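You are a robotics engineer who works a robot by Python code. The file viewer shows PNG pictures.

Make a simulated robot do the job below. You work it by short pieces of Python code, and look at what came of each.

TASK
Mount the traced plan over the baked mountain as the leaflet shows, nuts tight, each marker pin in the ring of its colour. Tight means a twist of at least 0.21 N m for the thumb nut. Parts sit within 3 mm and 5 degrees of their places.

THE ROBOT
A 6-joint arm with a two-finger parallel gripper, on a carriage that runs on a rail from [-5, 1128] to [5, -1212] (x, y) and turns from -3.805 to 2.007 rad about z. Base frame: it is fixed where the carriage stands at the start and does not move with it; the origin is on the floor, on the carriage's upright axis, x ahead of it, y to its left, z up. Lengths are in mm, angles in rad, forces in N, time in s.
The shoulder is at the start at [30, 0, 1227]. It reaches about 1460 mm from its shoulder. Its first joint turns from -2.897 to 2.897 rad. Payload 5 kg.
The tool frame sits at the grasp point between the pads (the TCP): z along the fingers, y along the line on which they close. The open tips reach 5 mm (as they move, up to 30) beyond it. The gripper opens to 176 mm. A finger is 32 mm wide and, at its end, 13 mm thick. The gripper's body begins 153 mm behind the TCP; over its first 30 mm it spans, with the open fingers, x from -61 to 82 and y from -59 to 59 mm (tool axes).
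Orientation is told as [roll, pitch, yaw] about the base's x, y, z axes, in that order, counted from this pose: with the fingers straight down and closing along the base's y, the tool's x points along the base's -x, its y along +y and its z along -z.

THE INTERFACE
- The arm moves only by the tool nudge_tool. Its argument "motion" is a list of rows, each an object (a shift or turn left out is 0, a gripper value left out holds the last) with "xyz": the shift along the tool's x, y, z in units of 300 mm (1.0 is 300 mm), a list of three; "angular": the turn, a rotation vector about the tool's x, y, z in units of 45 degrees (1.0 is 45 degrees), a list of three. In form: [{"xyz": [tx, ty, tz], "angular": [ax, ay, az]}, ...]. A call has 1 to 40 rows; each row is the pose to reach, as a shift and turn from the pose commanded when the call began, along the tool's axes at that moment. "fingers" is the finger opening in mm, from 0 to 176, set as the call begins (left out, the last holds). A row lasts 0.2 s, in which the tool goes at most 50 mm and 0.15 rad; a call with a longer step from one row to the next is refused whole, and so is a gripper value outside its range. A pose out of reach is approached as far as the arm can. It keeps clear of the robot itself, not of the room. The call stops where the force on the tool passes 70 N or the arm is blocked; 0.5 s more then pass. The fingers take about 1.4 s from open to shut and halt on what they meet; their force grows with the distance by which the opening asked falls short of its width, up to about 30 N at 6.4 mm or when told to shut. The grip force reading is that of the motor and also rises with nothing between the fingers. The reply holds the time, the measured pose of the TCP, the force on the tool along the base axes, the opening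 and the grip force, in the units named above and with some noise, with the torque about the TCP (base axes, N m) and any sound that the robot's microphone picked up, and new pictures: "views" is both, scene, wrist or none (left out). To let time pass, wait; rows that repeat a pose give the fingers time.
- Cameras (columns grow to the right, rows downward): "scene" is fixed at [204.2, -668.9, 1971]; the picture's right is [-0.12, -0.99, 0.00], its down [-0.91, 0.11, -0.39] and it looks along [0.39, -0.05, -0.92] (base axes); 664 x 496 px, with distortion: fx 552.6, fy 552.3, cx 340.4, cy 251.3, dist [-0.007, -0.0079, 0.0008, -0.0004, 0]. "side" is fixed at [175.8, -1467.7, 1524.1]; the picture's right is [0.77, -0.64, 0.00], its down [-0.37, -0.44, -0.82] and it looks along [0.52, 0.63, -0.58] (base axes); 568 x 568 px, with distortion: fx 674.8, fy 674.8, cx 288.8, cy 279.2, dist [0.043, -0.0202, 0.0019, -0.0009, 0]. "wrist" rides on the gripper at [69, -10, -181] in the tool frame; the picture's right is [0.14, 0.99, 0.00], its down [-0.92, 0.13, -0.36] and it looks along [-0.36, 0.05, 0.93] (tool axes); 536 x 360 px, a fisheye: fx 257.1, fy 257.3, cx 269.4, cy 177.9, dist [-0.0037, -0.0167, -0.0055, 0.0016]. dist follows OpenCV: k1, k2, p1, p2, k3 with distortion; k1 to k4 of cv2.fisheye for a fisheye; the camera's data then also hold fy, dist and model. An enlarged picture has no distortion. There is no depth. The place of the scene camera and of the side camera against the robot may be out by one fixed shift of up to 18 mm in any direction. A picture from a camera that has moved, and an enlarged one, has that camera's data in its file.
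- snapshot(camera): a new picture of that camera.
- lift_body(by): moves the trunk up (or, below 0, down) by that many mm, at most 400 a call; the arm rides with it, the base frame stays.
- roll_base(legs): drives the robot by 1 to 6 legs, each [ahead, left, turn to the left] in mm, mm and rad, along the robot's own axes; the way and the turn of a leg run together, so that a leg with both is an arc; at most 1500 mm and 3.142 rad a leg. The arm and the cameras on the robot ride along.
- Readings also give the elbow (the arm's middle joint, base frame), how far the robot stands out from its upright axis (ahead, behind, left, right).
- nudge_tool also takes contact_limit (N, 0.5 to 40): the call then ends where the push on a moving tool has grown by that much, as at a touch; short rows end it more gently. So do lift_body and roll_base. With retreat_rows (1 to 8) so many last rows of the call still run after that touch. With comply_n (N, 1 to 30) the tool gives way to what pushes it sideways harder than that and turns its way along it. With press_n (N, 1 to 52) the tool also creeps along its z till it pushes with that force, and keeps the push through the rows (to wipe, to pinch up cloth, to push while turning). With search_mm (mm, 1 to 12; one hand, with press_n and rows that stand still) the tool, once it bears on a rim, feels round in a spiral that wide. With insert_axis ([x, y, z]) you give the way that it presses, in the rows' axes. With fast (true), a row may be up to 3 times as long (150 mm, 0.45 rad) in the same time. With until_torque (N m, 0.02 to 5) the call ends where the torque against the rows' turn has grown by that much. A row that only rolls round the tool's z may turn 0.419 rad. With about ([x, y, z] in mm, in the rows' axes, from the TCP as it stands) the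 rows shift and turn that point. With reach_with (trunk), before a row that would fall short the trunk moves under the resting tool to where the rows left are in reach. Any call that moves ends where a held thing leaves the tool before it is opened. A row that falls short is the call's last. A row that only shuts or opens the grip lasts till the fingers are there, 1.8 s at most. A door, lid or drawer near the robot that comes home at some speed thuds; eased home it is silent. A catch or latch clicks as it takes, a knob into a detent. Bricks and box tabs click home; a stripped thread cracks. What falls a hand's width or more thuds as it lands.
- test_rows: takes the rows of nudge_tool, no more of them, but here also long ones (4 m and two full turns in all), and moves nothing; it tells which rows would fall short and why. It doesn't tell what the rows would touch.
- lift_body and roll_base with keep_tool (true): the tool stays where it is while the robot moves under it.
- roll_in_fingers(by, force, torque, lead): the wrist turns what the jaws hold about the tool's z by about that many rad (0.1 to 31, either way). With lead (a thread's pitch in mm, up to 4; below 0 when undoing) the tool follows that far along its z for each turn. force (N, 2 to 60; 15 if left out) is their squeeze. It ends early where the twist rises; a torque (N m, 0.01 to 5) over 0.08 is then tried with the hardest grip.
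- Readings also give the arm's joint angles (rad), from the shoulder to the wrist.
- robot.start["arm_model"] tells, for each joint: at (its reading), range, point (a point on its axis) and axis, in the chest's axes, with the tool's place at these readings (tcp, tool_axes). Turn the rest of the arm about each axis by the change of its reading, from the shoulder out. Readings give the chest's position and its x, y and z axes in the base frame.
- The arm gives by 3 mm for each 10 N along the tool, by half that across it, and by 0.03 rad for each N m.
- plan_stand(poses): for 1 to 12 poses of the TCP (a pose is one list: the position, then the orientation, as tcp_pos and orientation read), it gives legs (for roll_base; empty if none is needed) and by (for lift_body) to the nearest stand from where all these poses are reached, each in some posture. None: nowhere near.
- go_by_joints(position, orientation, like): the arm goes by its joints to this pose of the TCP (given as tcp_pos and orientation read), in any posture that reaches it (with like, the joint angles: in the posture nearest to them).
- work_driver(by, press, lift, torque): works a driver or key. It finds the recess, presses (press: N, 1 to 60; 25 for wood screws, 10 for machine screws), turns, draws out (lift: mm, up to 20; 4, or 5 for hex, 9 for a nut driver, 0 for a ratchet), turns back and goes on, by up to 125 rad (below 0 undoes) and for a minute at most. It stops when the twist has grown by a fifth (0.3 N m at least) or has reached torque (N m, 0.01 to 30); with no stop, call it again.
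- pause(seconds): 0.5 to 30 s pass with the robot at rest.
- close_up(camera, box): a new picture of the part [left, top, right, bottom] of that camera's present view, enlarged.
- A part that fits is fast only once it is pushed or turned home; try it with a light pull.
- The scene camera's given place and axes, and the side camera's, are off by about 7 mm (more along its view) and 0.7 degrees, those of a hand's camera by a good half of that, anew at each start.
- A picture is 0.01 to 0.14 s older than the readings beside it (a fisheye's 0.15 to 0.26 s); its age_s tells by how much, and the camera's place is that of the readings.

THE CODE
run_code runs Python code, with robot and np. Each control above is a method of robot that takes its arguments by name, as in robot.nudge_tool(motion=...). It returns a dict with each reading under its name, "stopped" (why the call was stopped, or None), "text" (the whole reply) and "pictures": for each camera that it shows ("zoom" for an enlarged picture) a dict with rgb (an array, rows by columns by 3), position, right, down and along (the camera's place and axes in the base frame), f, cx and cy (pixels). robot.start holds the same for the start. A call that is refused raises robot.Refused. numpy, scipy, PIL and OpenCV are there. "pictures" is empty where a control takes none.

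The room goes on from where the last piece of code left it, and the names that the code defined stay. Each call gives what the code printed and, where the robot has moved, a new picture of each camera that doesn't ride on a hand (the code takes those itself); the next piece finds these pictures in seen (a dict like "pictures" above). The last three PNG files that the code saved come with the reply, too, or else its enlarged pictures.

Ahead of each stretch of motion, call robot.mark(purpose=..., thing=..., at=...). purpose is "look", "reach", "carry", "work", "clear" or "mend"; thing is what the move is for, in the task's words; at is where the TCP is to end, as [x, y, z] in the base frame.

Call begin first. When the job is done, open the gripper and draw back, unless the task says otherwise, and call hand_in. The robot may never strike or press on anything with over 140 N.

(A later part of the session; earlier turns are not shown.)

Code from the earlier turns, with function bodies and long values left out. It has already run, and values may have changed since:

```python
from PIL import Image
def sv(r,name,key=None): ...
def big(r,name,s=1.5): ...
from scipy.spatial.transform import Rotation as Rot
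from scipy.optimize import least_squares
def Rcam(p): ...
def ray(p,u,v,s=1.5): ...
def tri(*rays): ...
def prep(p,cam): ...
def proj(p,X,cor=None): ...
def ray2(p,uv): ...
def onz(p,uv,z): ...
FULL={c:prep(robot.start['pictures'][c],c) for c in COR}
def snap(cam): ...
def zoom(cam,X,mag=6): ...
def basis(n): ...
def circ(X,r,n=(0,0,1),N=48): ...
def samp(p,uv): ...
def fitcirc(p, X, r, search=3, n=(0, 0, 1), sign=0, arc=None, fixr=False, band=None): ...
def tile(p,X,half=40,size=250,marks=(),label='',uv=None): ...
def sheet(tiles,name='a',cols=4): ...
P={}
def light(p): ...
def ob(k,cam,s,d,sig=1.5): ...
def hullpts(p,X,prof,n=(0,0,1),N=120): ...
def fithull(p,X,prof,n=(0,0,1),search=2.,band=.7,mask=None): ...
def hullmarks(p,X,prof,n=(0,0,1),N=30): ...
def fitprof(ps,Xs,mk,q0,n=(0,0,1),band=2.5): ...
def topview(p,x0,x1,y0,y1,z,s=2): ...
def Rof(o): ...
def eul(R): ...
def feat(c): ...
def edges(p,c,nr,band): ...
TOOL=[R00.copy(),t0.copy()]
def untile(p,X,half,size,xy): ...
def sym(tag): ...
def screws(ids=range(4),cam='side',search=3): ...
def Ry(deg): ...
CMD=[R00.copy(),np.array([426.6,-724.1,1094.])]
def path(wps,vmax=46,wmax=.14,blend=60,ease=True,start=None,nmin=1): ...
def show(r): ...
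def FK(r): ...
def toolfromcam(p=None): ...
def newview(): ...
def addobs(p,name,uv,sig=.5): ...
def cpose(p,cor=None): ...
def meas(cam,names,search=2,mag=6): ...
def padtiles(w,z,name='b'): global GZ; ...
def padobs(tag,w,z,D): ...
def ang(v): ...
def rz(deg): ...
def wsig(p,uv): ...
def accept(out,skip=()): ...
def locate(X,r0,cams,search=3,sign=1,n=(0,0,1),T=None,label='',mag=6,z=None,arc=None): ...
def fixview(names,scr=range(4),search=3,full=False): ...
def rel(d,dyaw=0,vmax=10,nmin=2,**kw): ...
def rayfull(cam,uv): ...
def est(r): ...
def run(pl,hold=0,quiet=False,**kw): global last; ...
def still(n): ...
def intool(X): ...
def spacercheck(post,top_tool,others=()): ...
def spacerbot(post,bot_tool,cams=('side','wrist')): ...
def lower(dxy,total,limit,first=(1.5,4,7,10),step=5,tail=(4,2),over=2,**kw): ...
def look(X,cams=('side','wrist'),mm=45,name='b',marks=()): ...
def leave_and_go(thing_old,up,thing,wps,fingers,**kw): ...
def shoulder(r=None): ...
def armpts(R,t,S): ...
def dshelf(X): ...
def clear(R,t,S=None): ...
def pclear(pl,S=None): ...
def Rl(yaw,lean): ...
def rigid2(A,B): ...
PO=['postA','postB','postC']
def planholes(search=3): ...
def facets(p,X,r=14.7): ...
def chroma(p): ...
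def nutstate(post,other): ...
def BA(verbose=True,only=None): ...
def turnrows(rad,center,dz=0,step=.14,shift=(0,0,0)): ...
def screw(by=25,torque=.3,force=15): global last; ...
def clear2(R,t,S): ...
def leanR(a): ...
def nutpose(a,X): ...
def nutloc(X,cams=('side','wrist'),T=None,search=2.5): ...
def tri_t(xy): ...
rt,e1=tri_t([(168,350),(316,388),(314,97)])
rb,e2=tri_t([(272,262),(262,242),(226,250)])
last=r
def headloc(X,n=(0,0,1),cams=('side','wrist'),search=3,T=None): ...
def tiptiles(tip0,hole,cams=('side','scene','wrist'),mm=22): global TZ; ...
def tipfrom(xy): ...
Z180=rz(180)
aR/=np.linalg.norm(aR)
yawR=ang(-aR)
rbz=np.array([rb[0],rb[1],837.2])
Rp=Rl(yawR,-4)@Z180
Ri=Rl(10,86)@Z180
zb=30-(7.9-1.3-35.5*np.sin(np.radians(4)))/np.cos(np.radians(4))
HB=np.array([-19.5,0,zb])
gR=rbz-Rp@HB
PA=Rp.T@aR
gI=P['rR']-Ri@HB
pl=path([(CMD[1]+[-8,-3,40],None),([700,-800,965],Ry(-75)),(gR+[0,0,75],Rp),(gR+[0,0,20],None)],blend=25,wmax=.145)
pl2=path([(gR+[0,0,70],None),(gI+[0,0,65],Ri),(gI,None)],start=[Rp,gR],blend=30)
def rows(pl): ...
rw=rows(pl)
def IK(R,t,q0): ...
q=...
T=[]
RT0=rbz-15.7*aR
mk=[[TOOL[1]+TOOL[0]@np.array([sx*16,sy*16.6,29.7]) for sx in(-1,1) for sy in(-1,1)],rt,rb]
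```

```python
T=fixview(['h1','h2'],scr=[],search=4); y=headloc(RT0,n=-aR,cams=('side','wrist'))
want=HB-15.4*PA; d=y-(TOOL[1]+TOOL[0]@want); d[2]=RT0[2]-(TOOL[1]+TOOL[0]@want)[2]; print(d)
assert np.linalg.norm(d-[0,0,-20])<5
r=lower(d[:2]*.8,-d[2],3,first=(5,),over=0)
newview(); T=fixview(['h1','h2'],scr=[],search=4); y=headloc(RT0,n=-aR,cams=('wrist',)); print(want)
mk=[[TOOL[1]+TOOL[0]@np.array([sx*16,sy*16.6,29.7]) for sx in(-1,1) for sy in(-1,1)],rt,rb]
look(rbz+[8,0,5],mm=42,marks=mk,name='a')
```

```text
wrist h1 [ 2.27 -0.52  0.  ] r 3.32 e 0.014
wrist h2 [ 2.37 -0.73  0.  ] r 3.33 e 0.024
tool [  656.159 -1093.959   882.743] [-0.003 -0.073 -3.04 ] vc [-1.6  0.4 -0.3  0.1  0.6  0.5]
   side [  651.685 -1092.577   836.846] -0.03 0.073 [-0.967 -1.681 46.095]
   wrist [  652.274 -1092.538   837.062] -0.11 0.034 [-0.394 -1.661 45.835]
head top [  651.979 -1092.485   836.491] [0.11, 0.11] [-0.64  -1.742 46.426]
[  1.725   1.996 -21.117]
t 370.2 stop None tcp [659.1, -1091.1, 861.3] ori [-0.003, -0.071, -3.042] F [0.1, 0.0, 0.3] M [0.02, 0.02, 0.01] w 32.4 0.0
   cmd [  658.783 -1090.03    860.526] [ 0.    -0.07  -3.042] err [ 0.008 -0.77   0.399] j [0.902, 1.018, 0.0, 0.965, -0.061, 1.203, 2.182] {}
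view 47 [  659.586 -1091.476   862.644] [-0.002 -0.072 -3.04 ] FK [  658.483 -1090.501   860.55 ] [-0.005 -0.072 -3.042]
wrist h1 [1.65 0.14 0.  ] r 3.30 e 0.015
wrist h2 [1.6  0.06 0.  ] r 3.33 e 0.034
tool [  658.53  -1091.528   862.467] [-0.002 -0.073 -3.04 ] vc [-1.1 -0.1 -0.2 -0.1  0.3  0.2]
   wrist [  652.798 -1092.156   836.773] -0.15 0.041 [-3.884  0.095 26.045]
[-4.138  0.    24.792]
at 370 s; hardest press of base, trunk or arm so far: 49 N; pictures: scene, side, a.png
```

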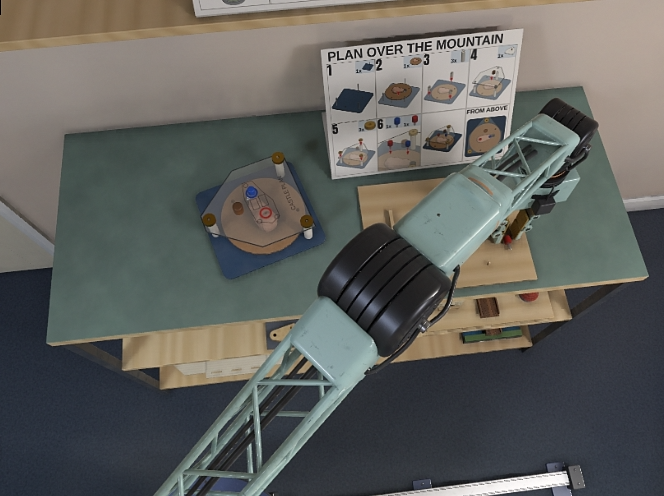

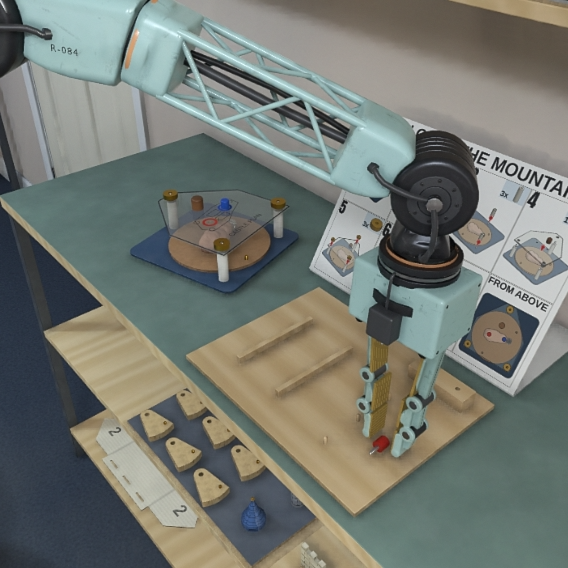

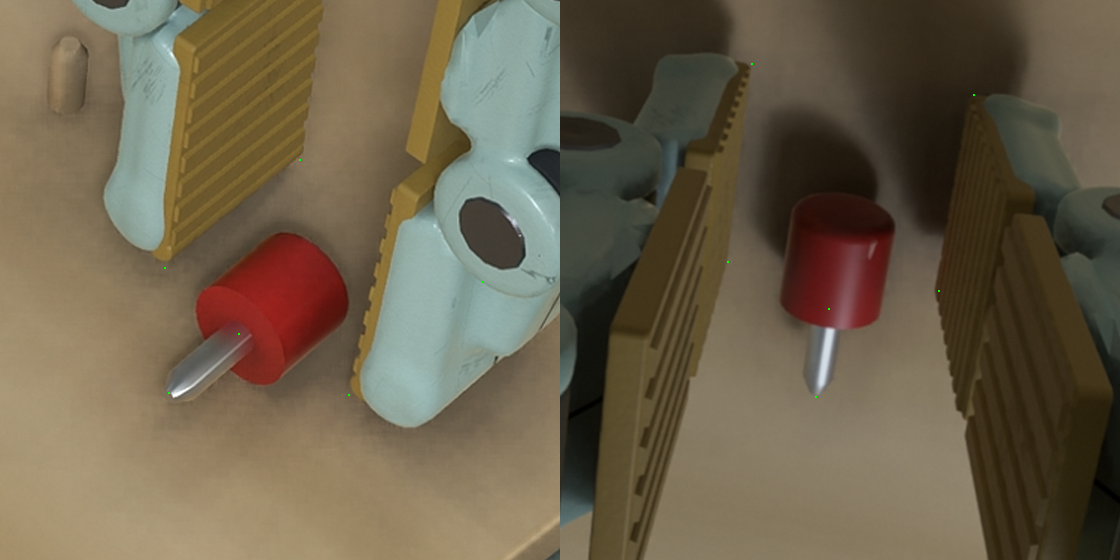

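```python
rel([-.8,0,-1.6],nmin=1,contact_limit=2)
run(still(1),fingers=0,hold=1)
newview(); T=fixview(['h1','h2'],scr=[],search=4); y=headloc(RT0,n=-aR,cams=('wrist',))
tiptiles(rt,rb,mm=30)
```

```text
t 370.7 stop None tcp [657.2, -1090.8, 859.9] ori [-0.001, -0.069, -3.042] F [0.3, 0.0, 0.3] M [-0.01, -0.01, 0.02] w 32.4 0.0
   cmd [  657.983 -1090.03    858.926] [ 0.    -0.07  -3.042] err [-0.191 -0.586  1.179] j [0.902, 1.016, 0.0, 0.97, -0.061, 1.197, 2.182] {}
t 371.7 stop None tcp [657.2, -1090.8, 860.0] ori [-0.001, -0.069, -3.042] F [0.5, 0.8, 0.2] M [-0.02, -0.01, 0.0] w 15.7 30.1
   cmd [  657.983 -1090.03    858.926] [ 0.    -0.07  -3.042] err [-0.191 -0.536  1.279] j [0.902, 1.016, 0.0, 0.97, -0.061, 1.197, 2.182] {}
view 48 [  658.007 -1091.234   861.205] [-0.001 -0.072 -3.041] FK [  658.384 -1090.333   860.411] [-0.002 -0.07  -3.042]
wrist h1 [0.6  0.53 0.  ] r 3.32 e 0.014
wrist h2 [0.57 0.32 0.  ] r 3.35 e 0.035
tool [  657.674 -1091.528   860.964] [-0.001 -0.072 -3.041] vc [-0.3 -0.3 -0.2 -0.1  0.4 -0.2]
   wrist [  652.243 -1092.007   837.013] -0.28 0.155 [-3.712 -0.052 24.281]
at 372 s; hardest press of base, trunk or arm so far: 49 N; pictures: scene, side, a.png
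```

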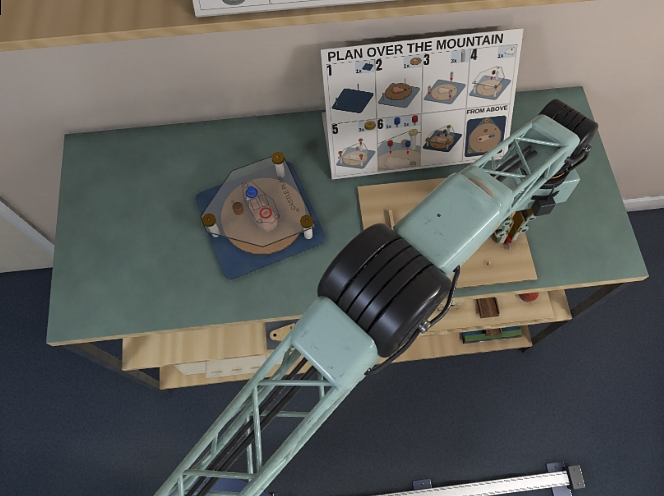

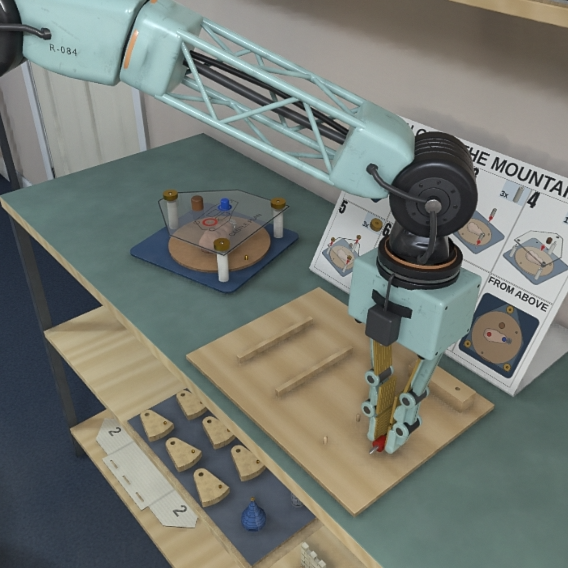

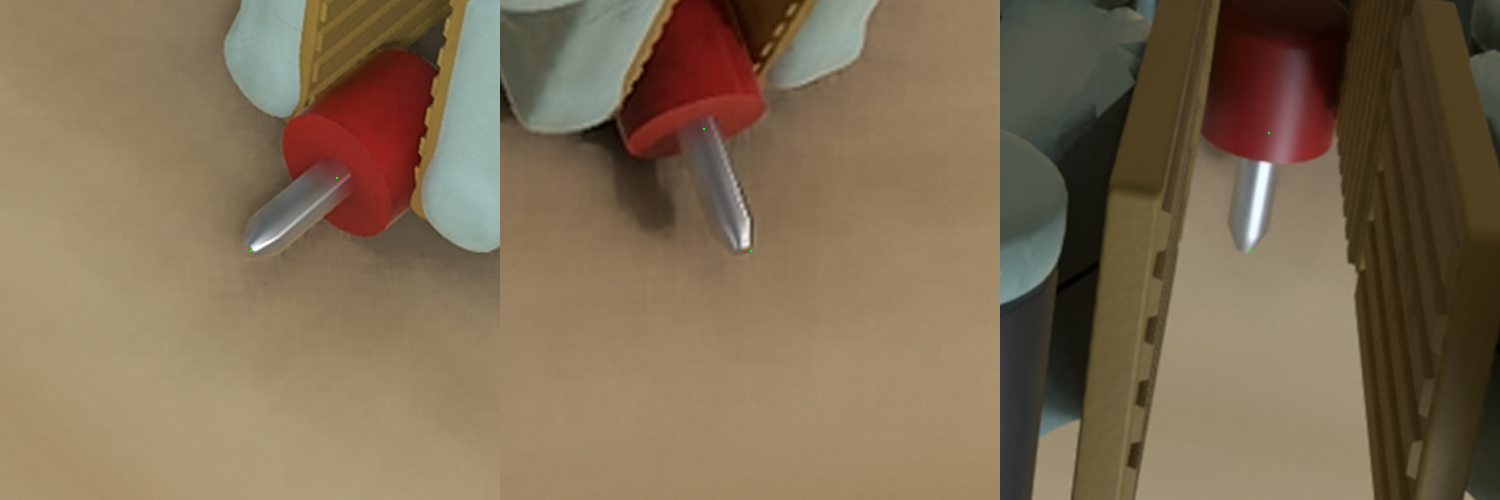

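```python
tp=tipfrom([(251,250),(243,249),(246,247)]); TT=intool(tp); print(TT)
A=P['rR']+[0,0,10]-Ri@TT
robot.mark(purpose='carry',thing='red marker pin',at=[float(A[0]),float(A[1]),float(A[2]-26)])
pl=path([(CMD[1]+[0,0,80],None),(A+[0,0,50],Ri),(A,None)],blend=30,vmax=32,wmax=.1)
print(robot.test_rows(motion=rows(pl))['text'],np.array([t+R@TT for R,t in pl])[-9:])
r=run(pl,hold=2)
newview(); Image.fromarray(FULL['wrist']['rgb']).resize((1072,720),Image.LANCZOS).save('b.png')
T=fixview(['rR'],search=5); sheet(T,'c',6)
tiptiles(TOOL[1]+TOOL[0]@TT,P['rR'],mm=25)
```

```text
tip [  620.83 -1094.87   837.19] [0.28, 0.18, 0.23]
[-35.185  -0.354  26.377]
every row is in reach [[ 703.036 -733.703  928.48 ]
 [ 710.778 -701.949  931.959]
 [ 718.449 -670.191  935.829]
 [ 726.011 -638.433  940.081]
 [ 733.429 -606.681  944.702]
 [ 740.185 -579.076  945.106]
 [ 741.697 -570.36   924.668]
 [ 741.697 -570.36   906.485]
 [ 741.697 -570.36   900.424]]
t 376.8 stop None tcp [718.6, -574.4, 937.6] ori [-0.044, 1.498, -3.011] F [-0.2, 0.0, -1.3] M [0.04, 0.0, 0.01] w 15.7 29.5
   cmd [ 718.262 -574.851  937.364] [ 0.     1.501 -2.967] err [ 0.089 -0.177  0.578] j [0.77, 0.846, 0.0, 2.442, 2.22, 1.587, -0.113] {}
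view 49 [ 719.266 -574.975  938.704] [-0.038  1.498 -3.006] FK [ 718.102 -575.657  938.282] [-0.05   1.499 -3.018]
wrist rR [1.95 1.05 0.  ] r 13.52 e 0.052
T_s0 [-2.377 -0.423  2.326] 2.47 0.17
T_s1 [1.368 0.236 1.051] 2.95 0.181
T_s2 [-0.581 -0.099 -0.982] 3.06 0.177
T_s3 [-1.883 -0.323 -2.48 ] 2.77 0.158
tool [ 719.429 -575.56   938.359] [-0.042  1.493 -3.01 ] vc [ 0.2 -0.6 -0.3 -0.4  4.8  0.2]
at 377 s; hardest press of base, trunk or arm so far: 49 N; pictures: scene, side, b.png, c.png, a.png
```

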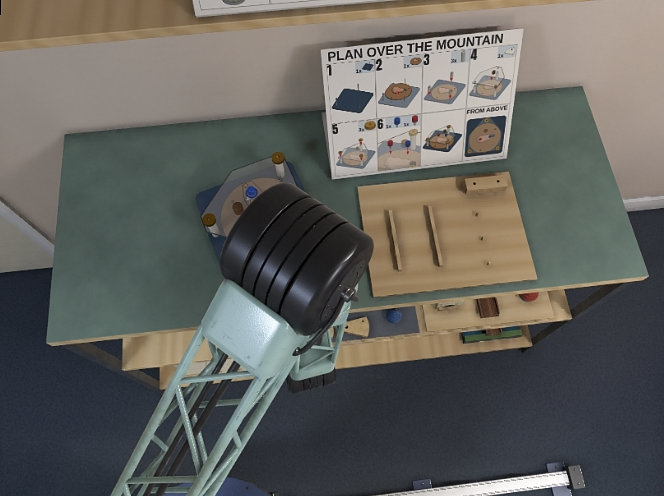

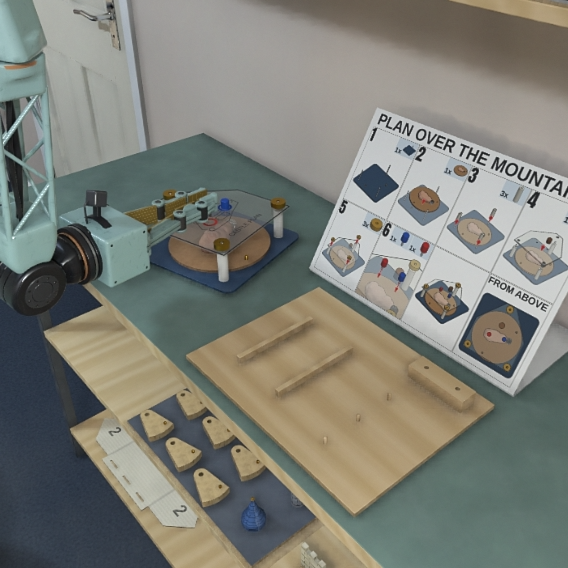

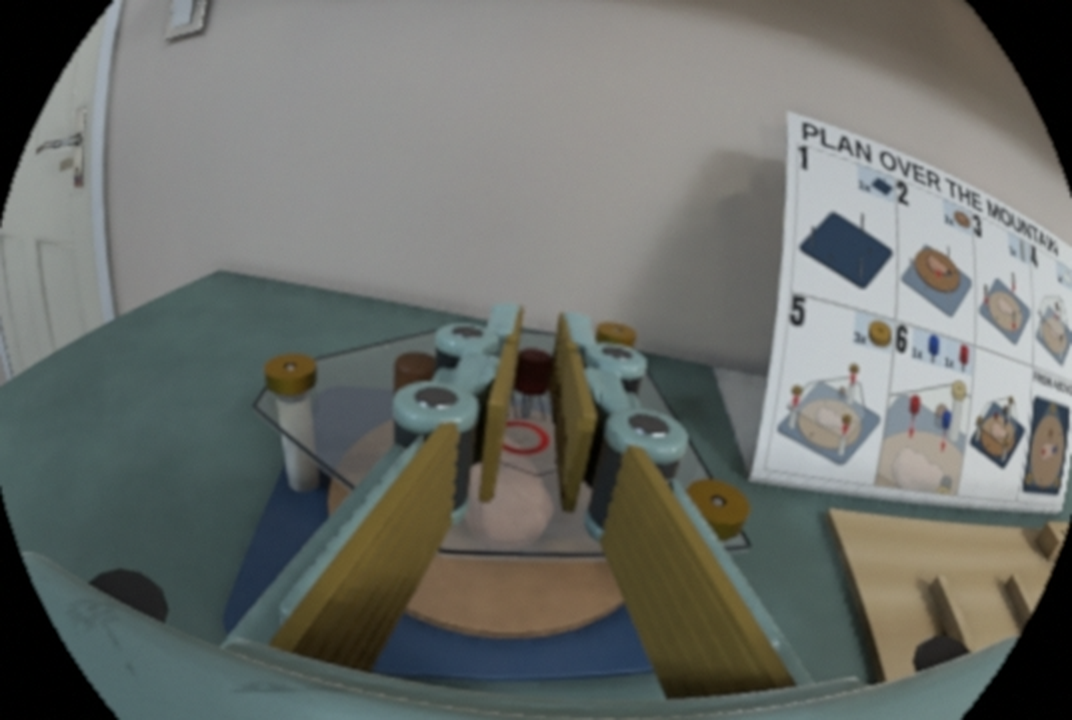

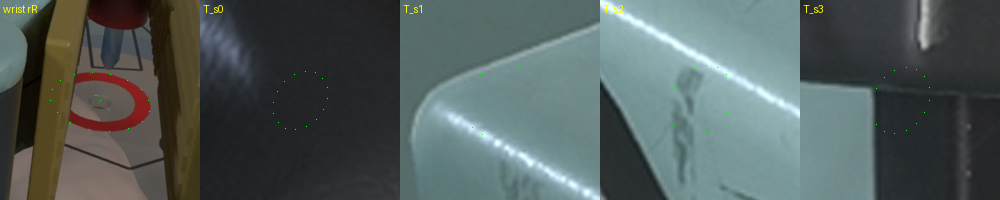

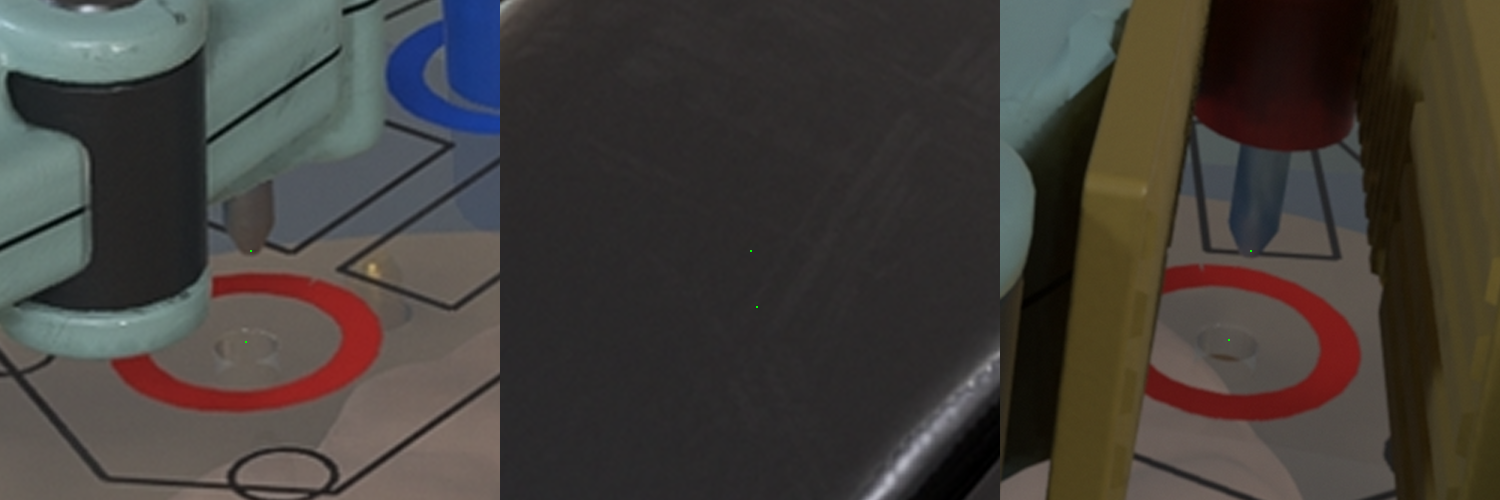

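```python
tp=tipfrom([(251,249),None,(251,252)]); d=tp-P['rR']; print(d)
assert np.linalg.norm(d[:2])<3 and 7<d[2]<13
r=lower(-.6*d[:2],d[2]+16,5,first=(3,6,8.5,11,13.5,16),step=4,over=2)
look(P['rR']+[0,0,3],('side','wrist'),mm=36,marks=[P['rR'],P['rR']-[0,0,16]])
```

```text
tip [ 742.572 -571.128  901.214] [0.16, 0.16]
[ 0.853 -0.855 10.33 ]
t 379.3 stop None tcp [717.6, -574.4, 911.7] ori [-0.037, 1.5, -3.005] F [1.4, 0.4, 3.2] M [0.03, -0.19, 0.04] w 15.7 29.8
   cmd [ 717.75  -574.339  909.033] [ 0.     1.501 -2.967] err [-0.365 -0.541  2.503] j [0.771, 0.902, 0.0, 2.433, 2.217, 1.618, -0.152] {}
at 379 s; hardest press of base, trunk or arm so far: 49 N; pictures: scene, side, b.png
```

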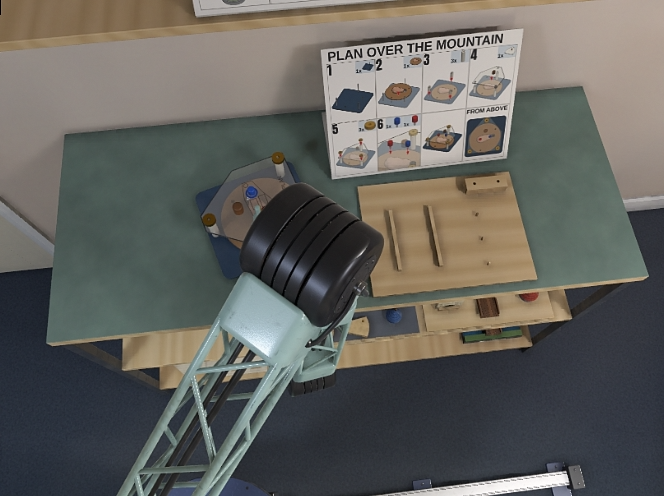

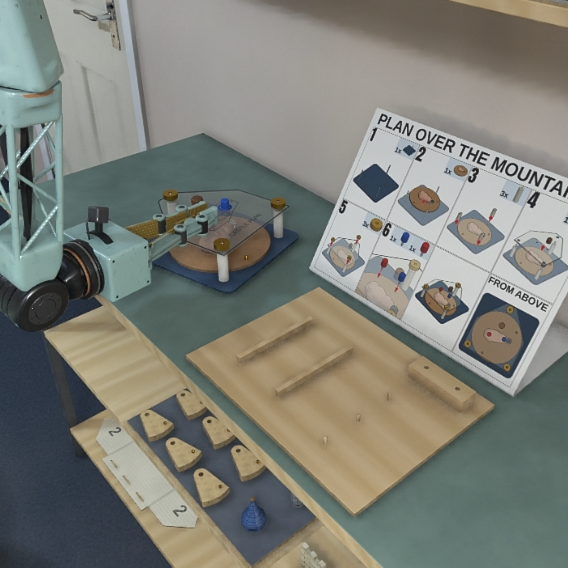

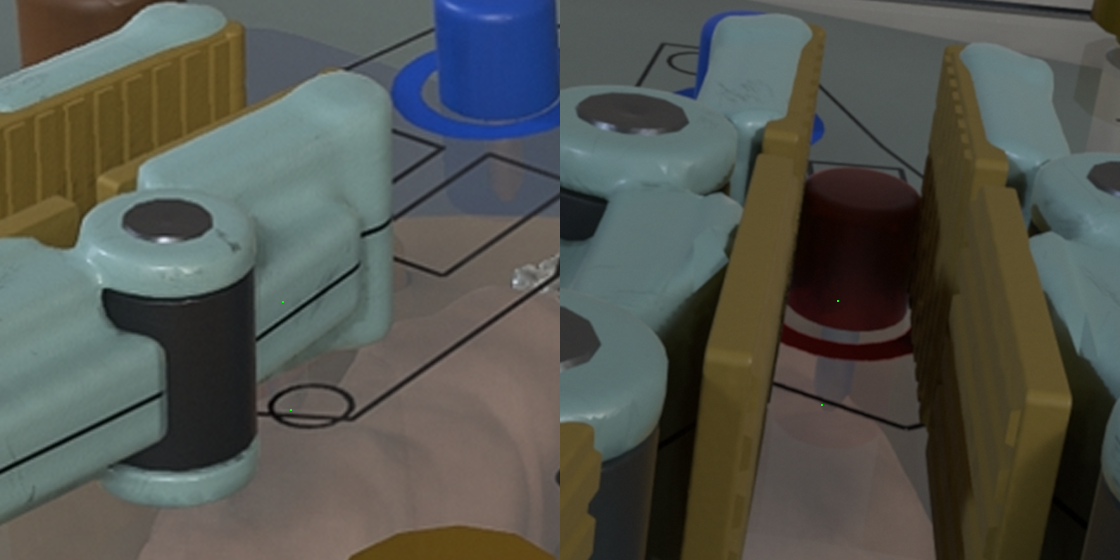

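```python
robot.mark(purpose='clear',thing='red marker pin',at=[640,-820,1020])
run([(CMD[0],CMD[1]+[0,0,2.2])],fingers=32)
pl=path([(CMD[1]+[-8,-1.5,60],None),([640,-820,1020],Rl(8,45)@Z180)],blend=25,vmax=34,wmax=.11)
t=robot.test_rows(motion=rows(pl))['text']; print(t,pclear(pl)); assert 'every row' in t
r=run(pl)
for n in['rB','rR']: print(n,headloc(P[n]+[0,0,15.3],cams=('side','scene'))-P[n])
for n in PO: 
    x=locate(P[n]+[0,0,.6],3.3,['side','scene'],search=1.5,label=n); print(None if x is None else x-P[n])
look([775,-560,875],('side','scene'),mm=140,name='a')
sheet([tile(zoom('side',X),X,75,400) for X in[P[n]-[0,0,8] for n in PO]+[P['rB'],P['rR'],P['postC']+[20,0,-70]]],'b',3)
```

```text
t 380.1 stop None tcp [717.5, -574.8, 912.9] ori [-0.043, 1.505, -3.011] F [-0.1, 0.2, -0.1] M [0.0, 0.02, 0.03] w 32.6 0.2
   cmd [ 717.75  -574.339  911.233] [ 0.     1.501 -2.967] err [-0.334 -0.787  1.181] j [0.771, 0.902, 0.0, 2.433, 2.217, 1.62, -0.152] {}
every row is in reach 338.0
t 383.0 stop None tcp [641.2, -820.9, 1022.8] ori [-0.005, 0.786, -3.004] F [0.0, 0.4, -0.2] M [0.04, 0.0, 0.0] w 32.6 0.0
   cmd [ 640. -820. 1020.] [ 0.     0.785 -3.002] err [ 0.953 -1.229  2.515] j [0.997, 0.48, 0.0, 1.974, 1.25, 0.737, 1.025] {}
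   side [ 794.627 -543.104  906.514] -0.12 0.053 [  52.049 -253.04   217.932]
   scene [ 794.458 -543.165  906.617] -0.1 0.042 [  51.998 -253.004  217.735]
head top [ 794.545 -543.165  906.543] [0.04, 0.04] [  52.006 -252.991  217.848]
rB [ 0.52  -0.401 15.425]
   side [ 738.144 -569.325  904.273] -0.12 0.22 [   8.384 -235.017  177.295]
   scene [ 741.989 -570.493  906.303] -0.09 0.043 [  12.399 -233.327  178.433]
head top [ 740.092 -569.909  905.238] [2.25, 2.25] [  10.373 -234.169  177.917]
rR [-1.627  0.365 14.354]
   postA side [ 734.82 -451.55  903.28] r 3.51 e 0.232
   postA scene [ 734.09 -451.15  903.28] r 3.31 e 0.024
[-0.011  0.35   0.6  ]
   postB side [ 870.73 -605.53  903.3 ] r 3.31 e 0.057
   postB scene [ 870.53 -606.3   903.3 ] r 3.28 e 0.018
postB [ 870.12 -606.32  903.87] [0.04, 0.04]
[-0.411 -0.104  1.171]
   postC side [ 707.6  -655.88  903.27] r 3.29 e 0.033
   postC scene [ 707.73 -655.98  903.27] r 3.29 e 0.027
postC [ 707.62 -655.96  903.35] [0.07, 0.07]
[-0.179 -0.177  0.677]
at 383 s; hardest press of base, trunk or arm so far: 49 N; pictures: scene, side, a.png, b.png
```

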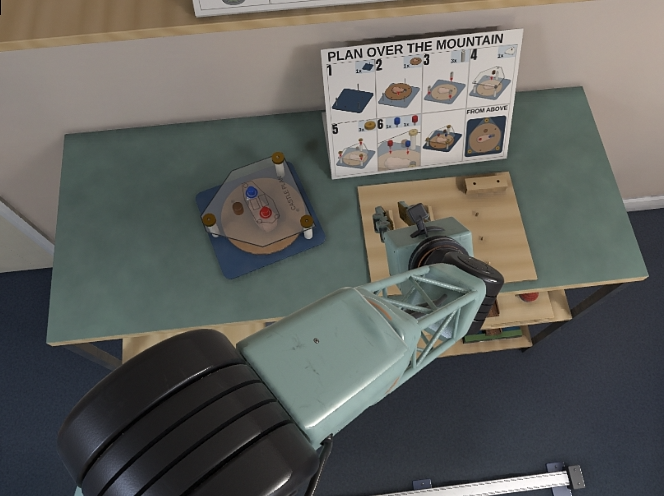

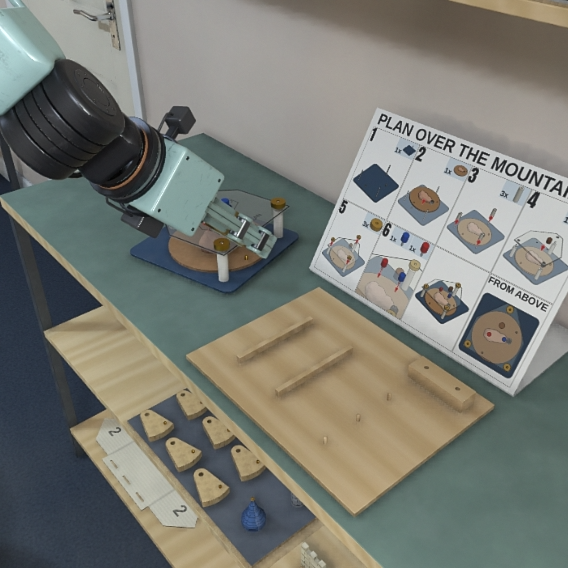

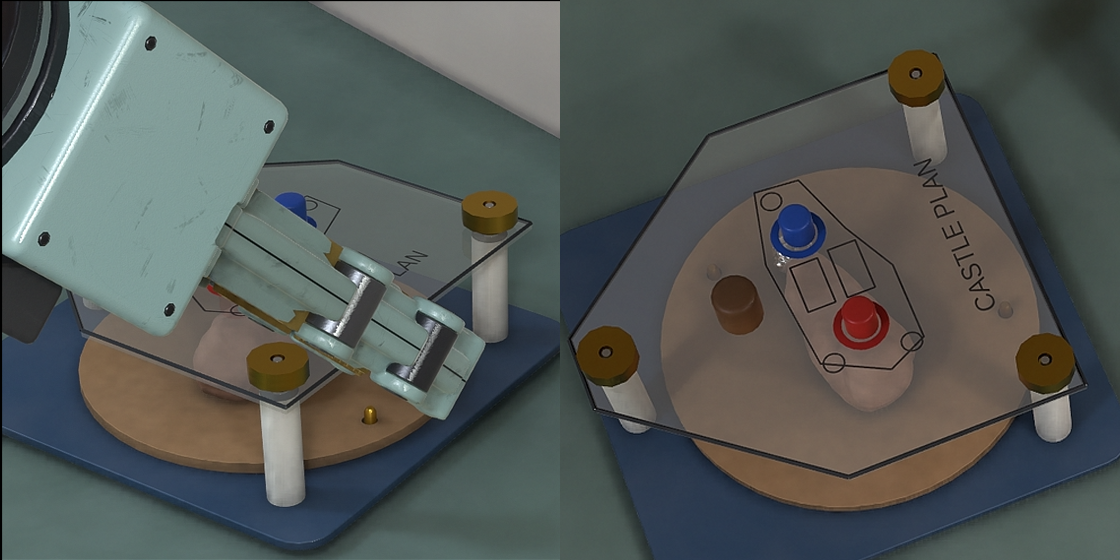

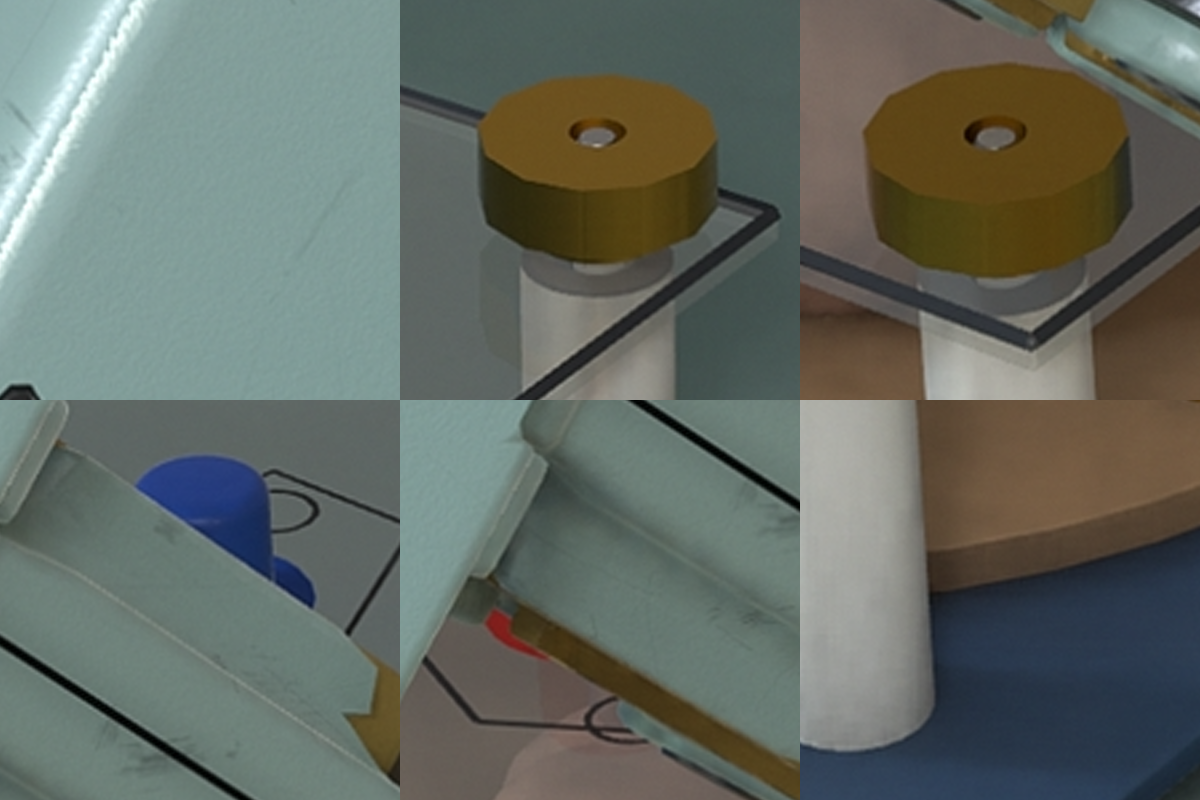

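Request:
hand_in()

```text
Handed in.
```

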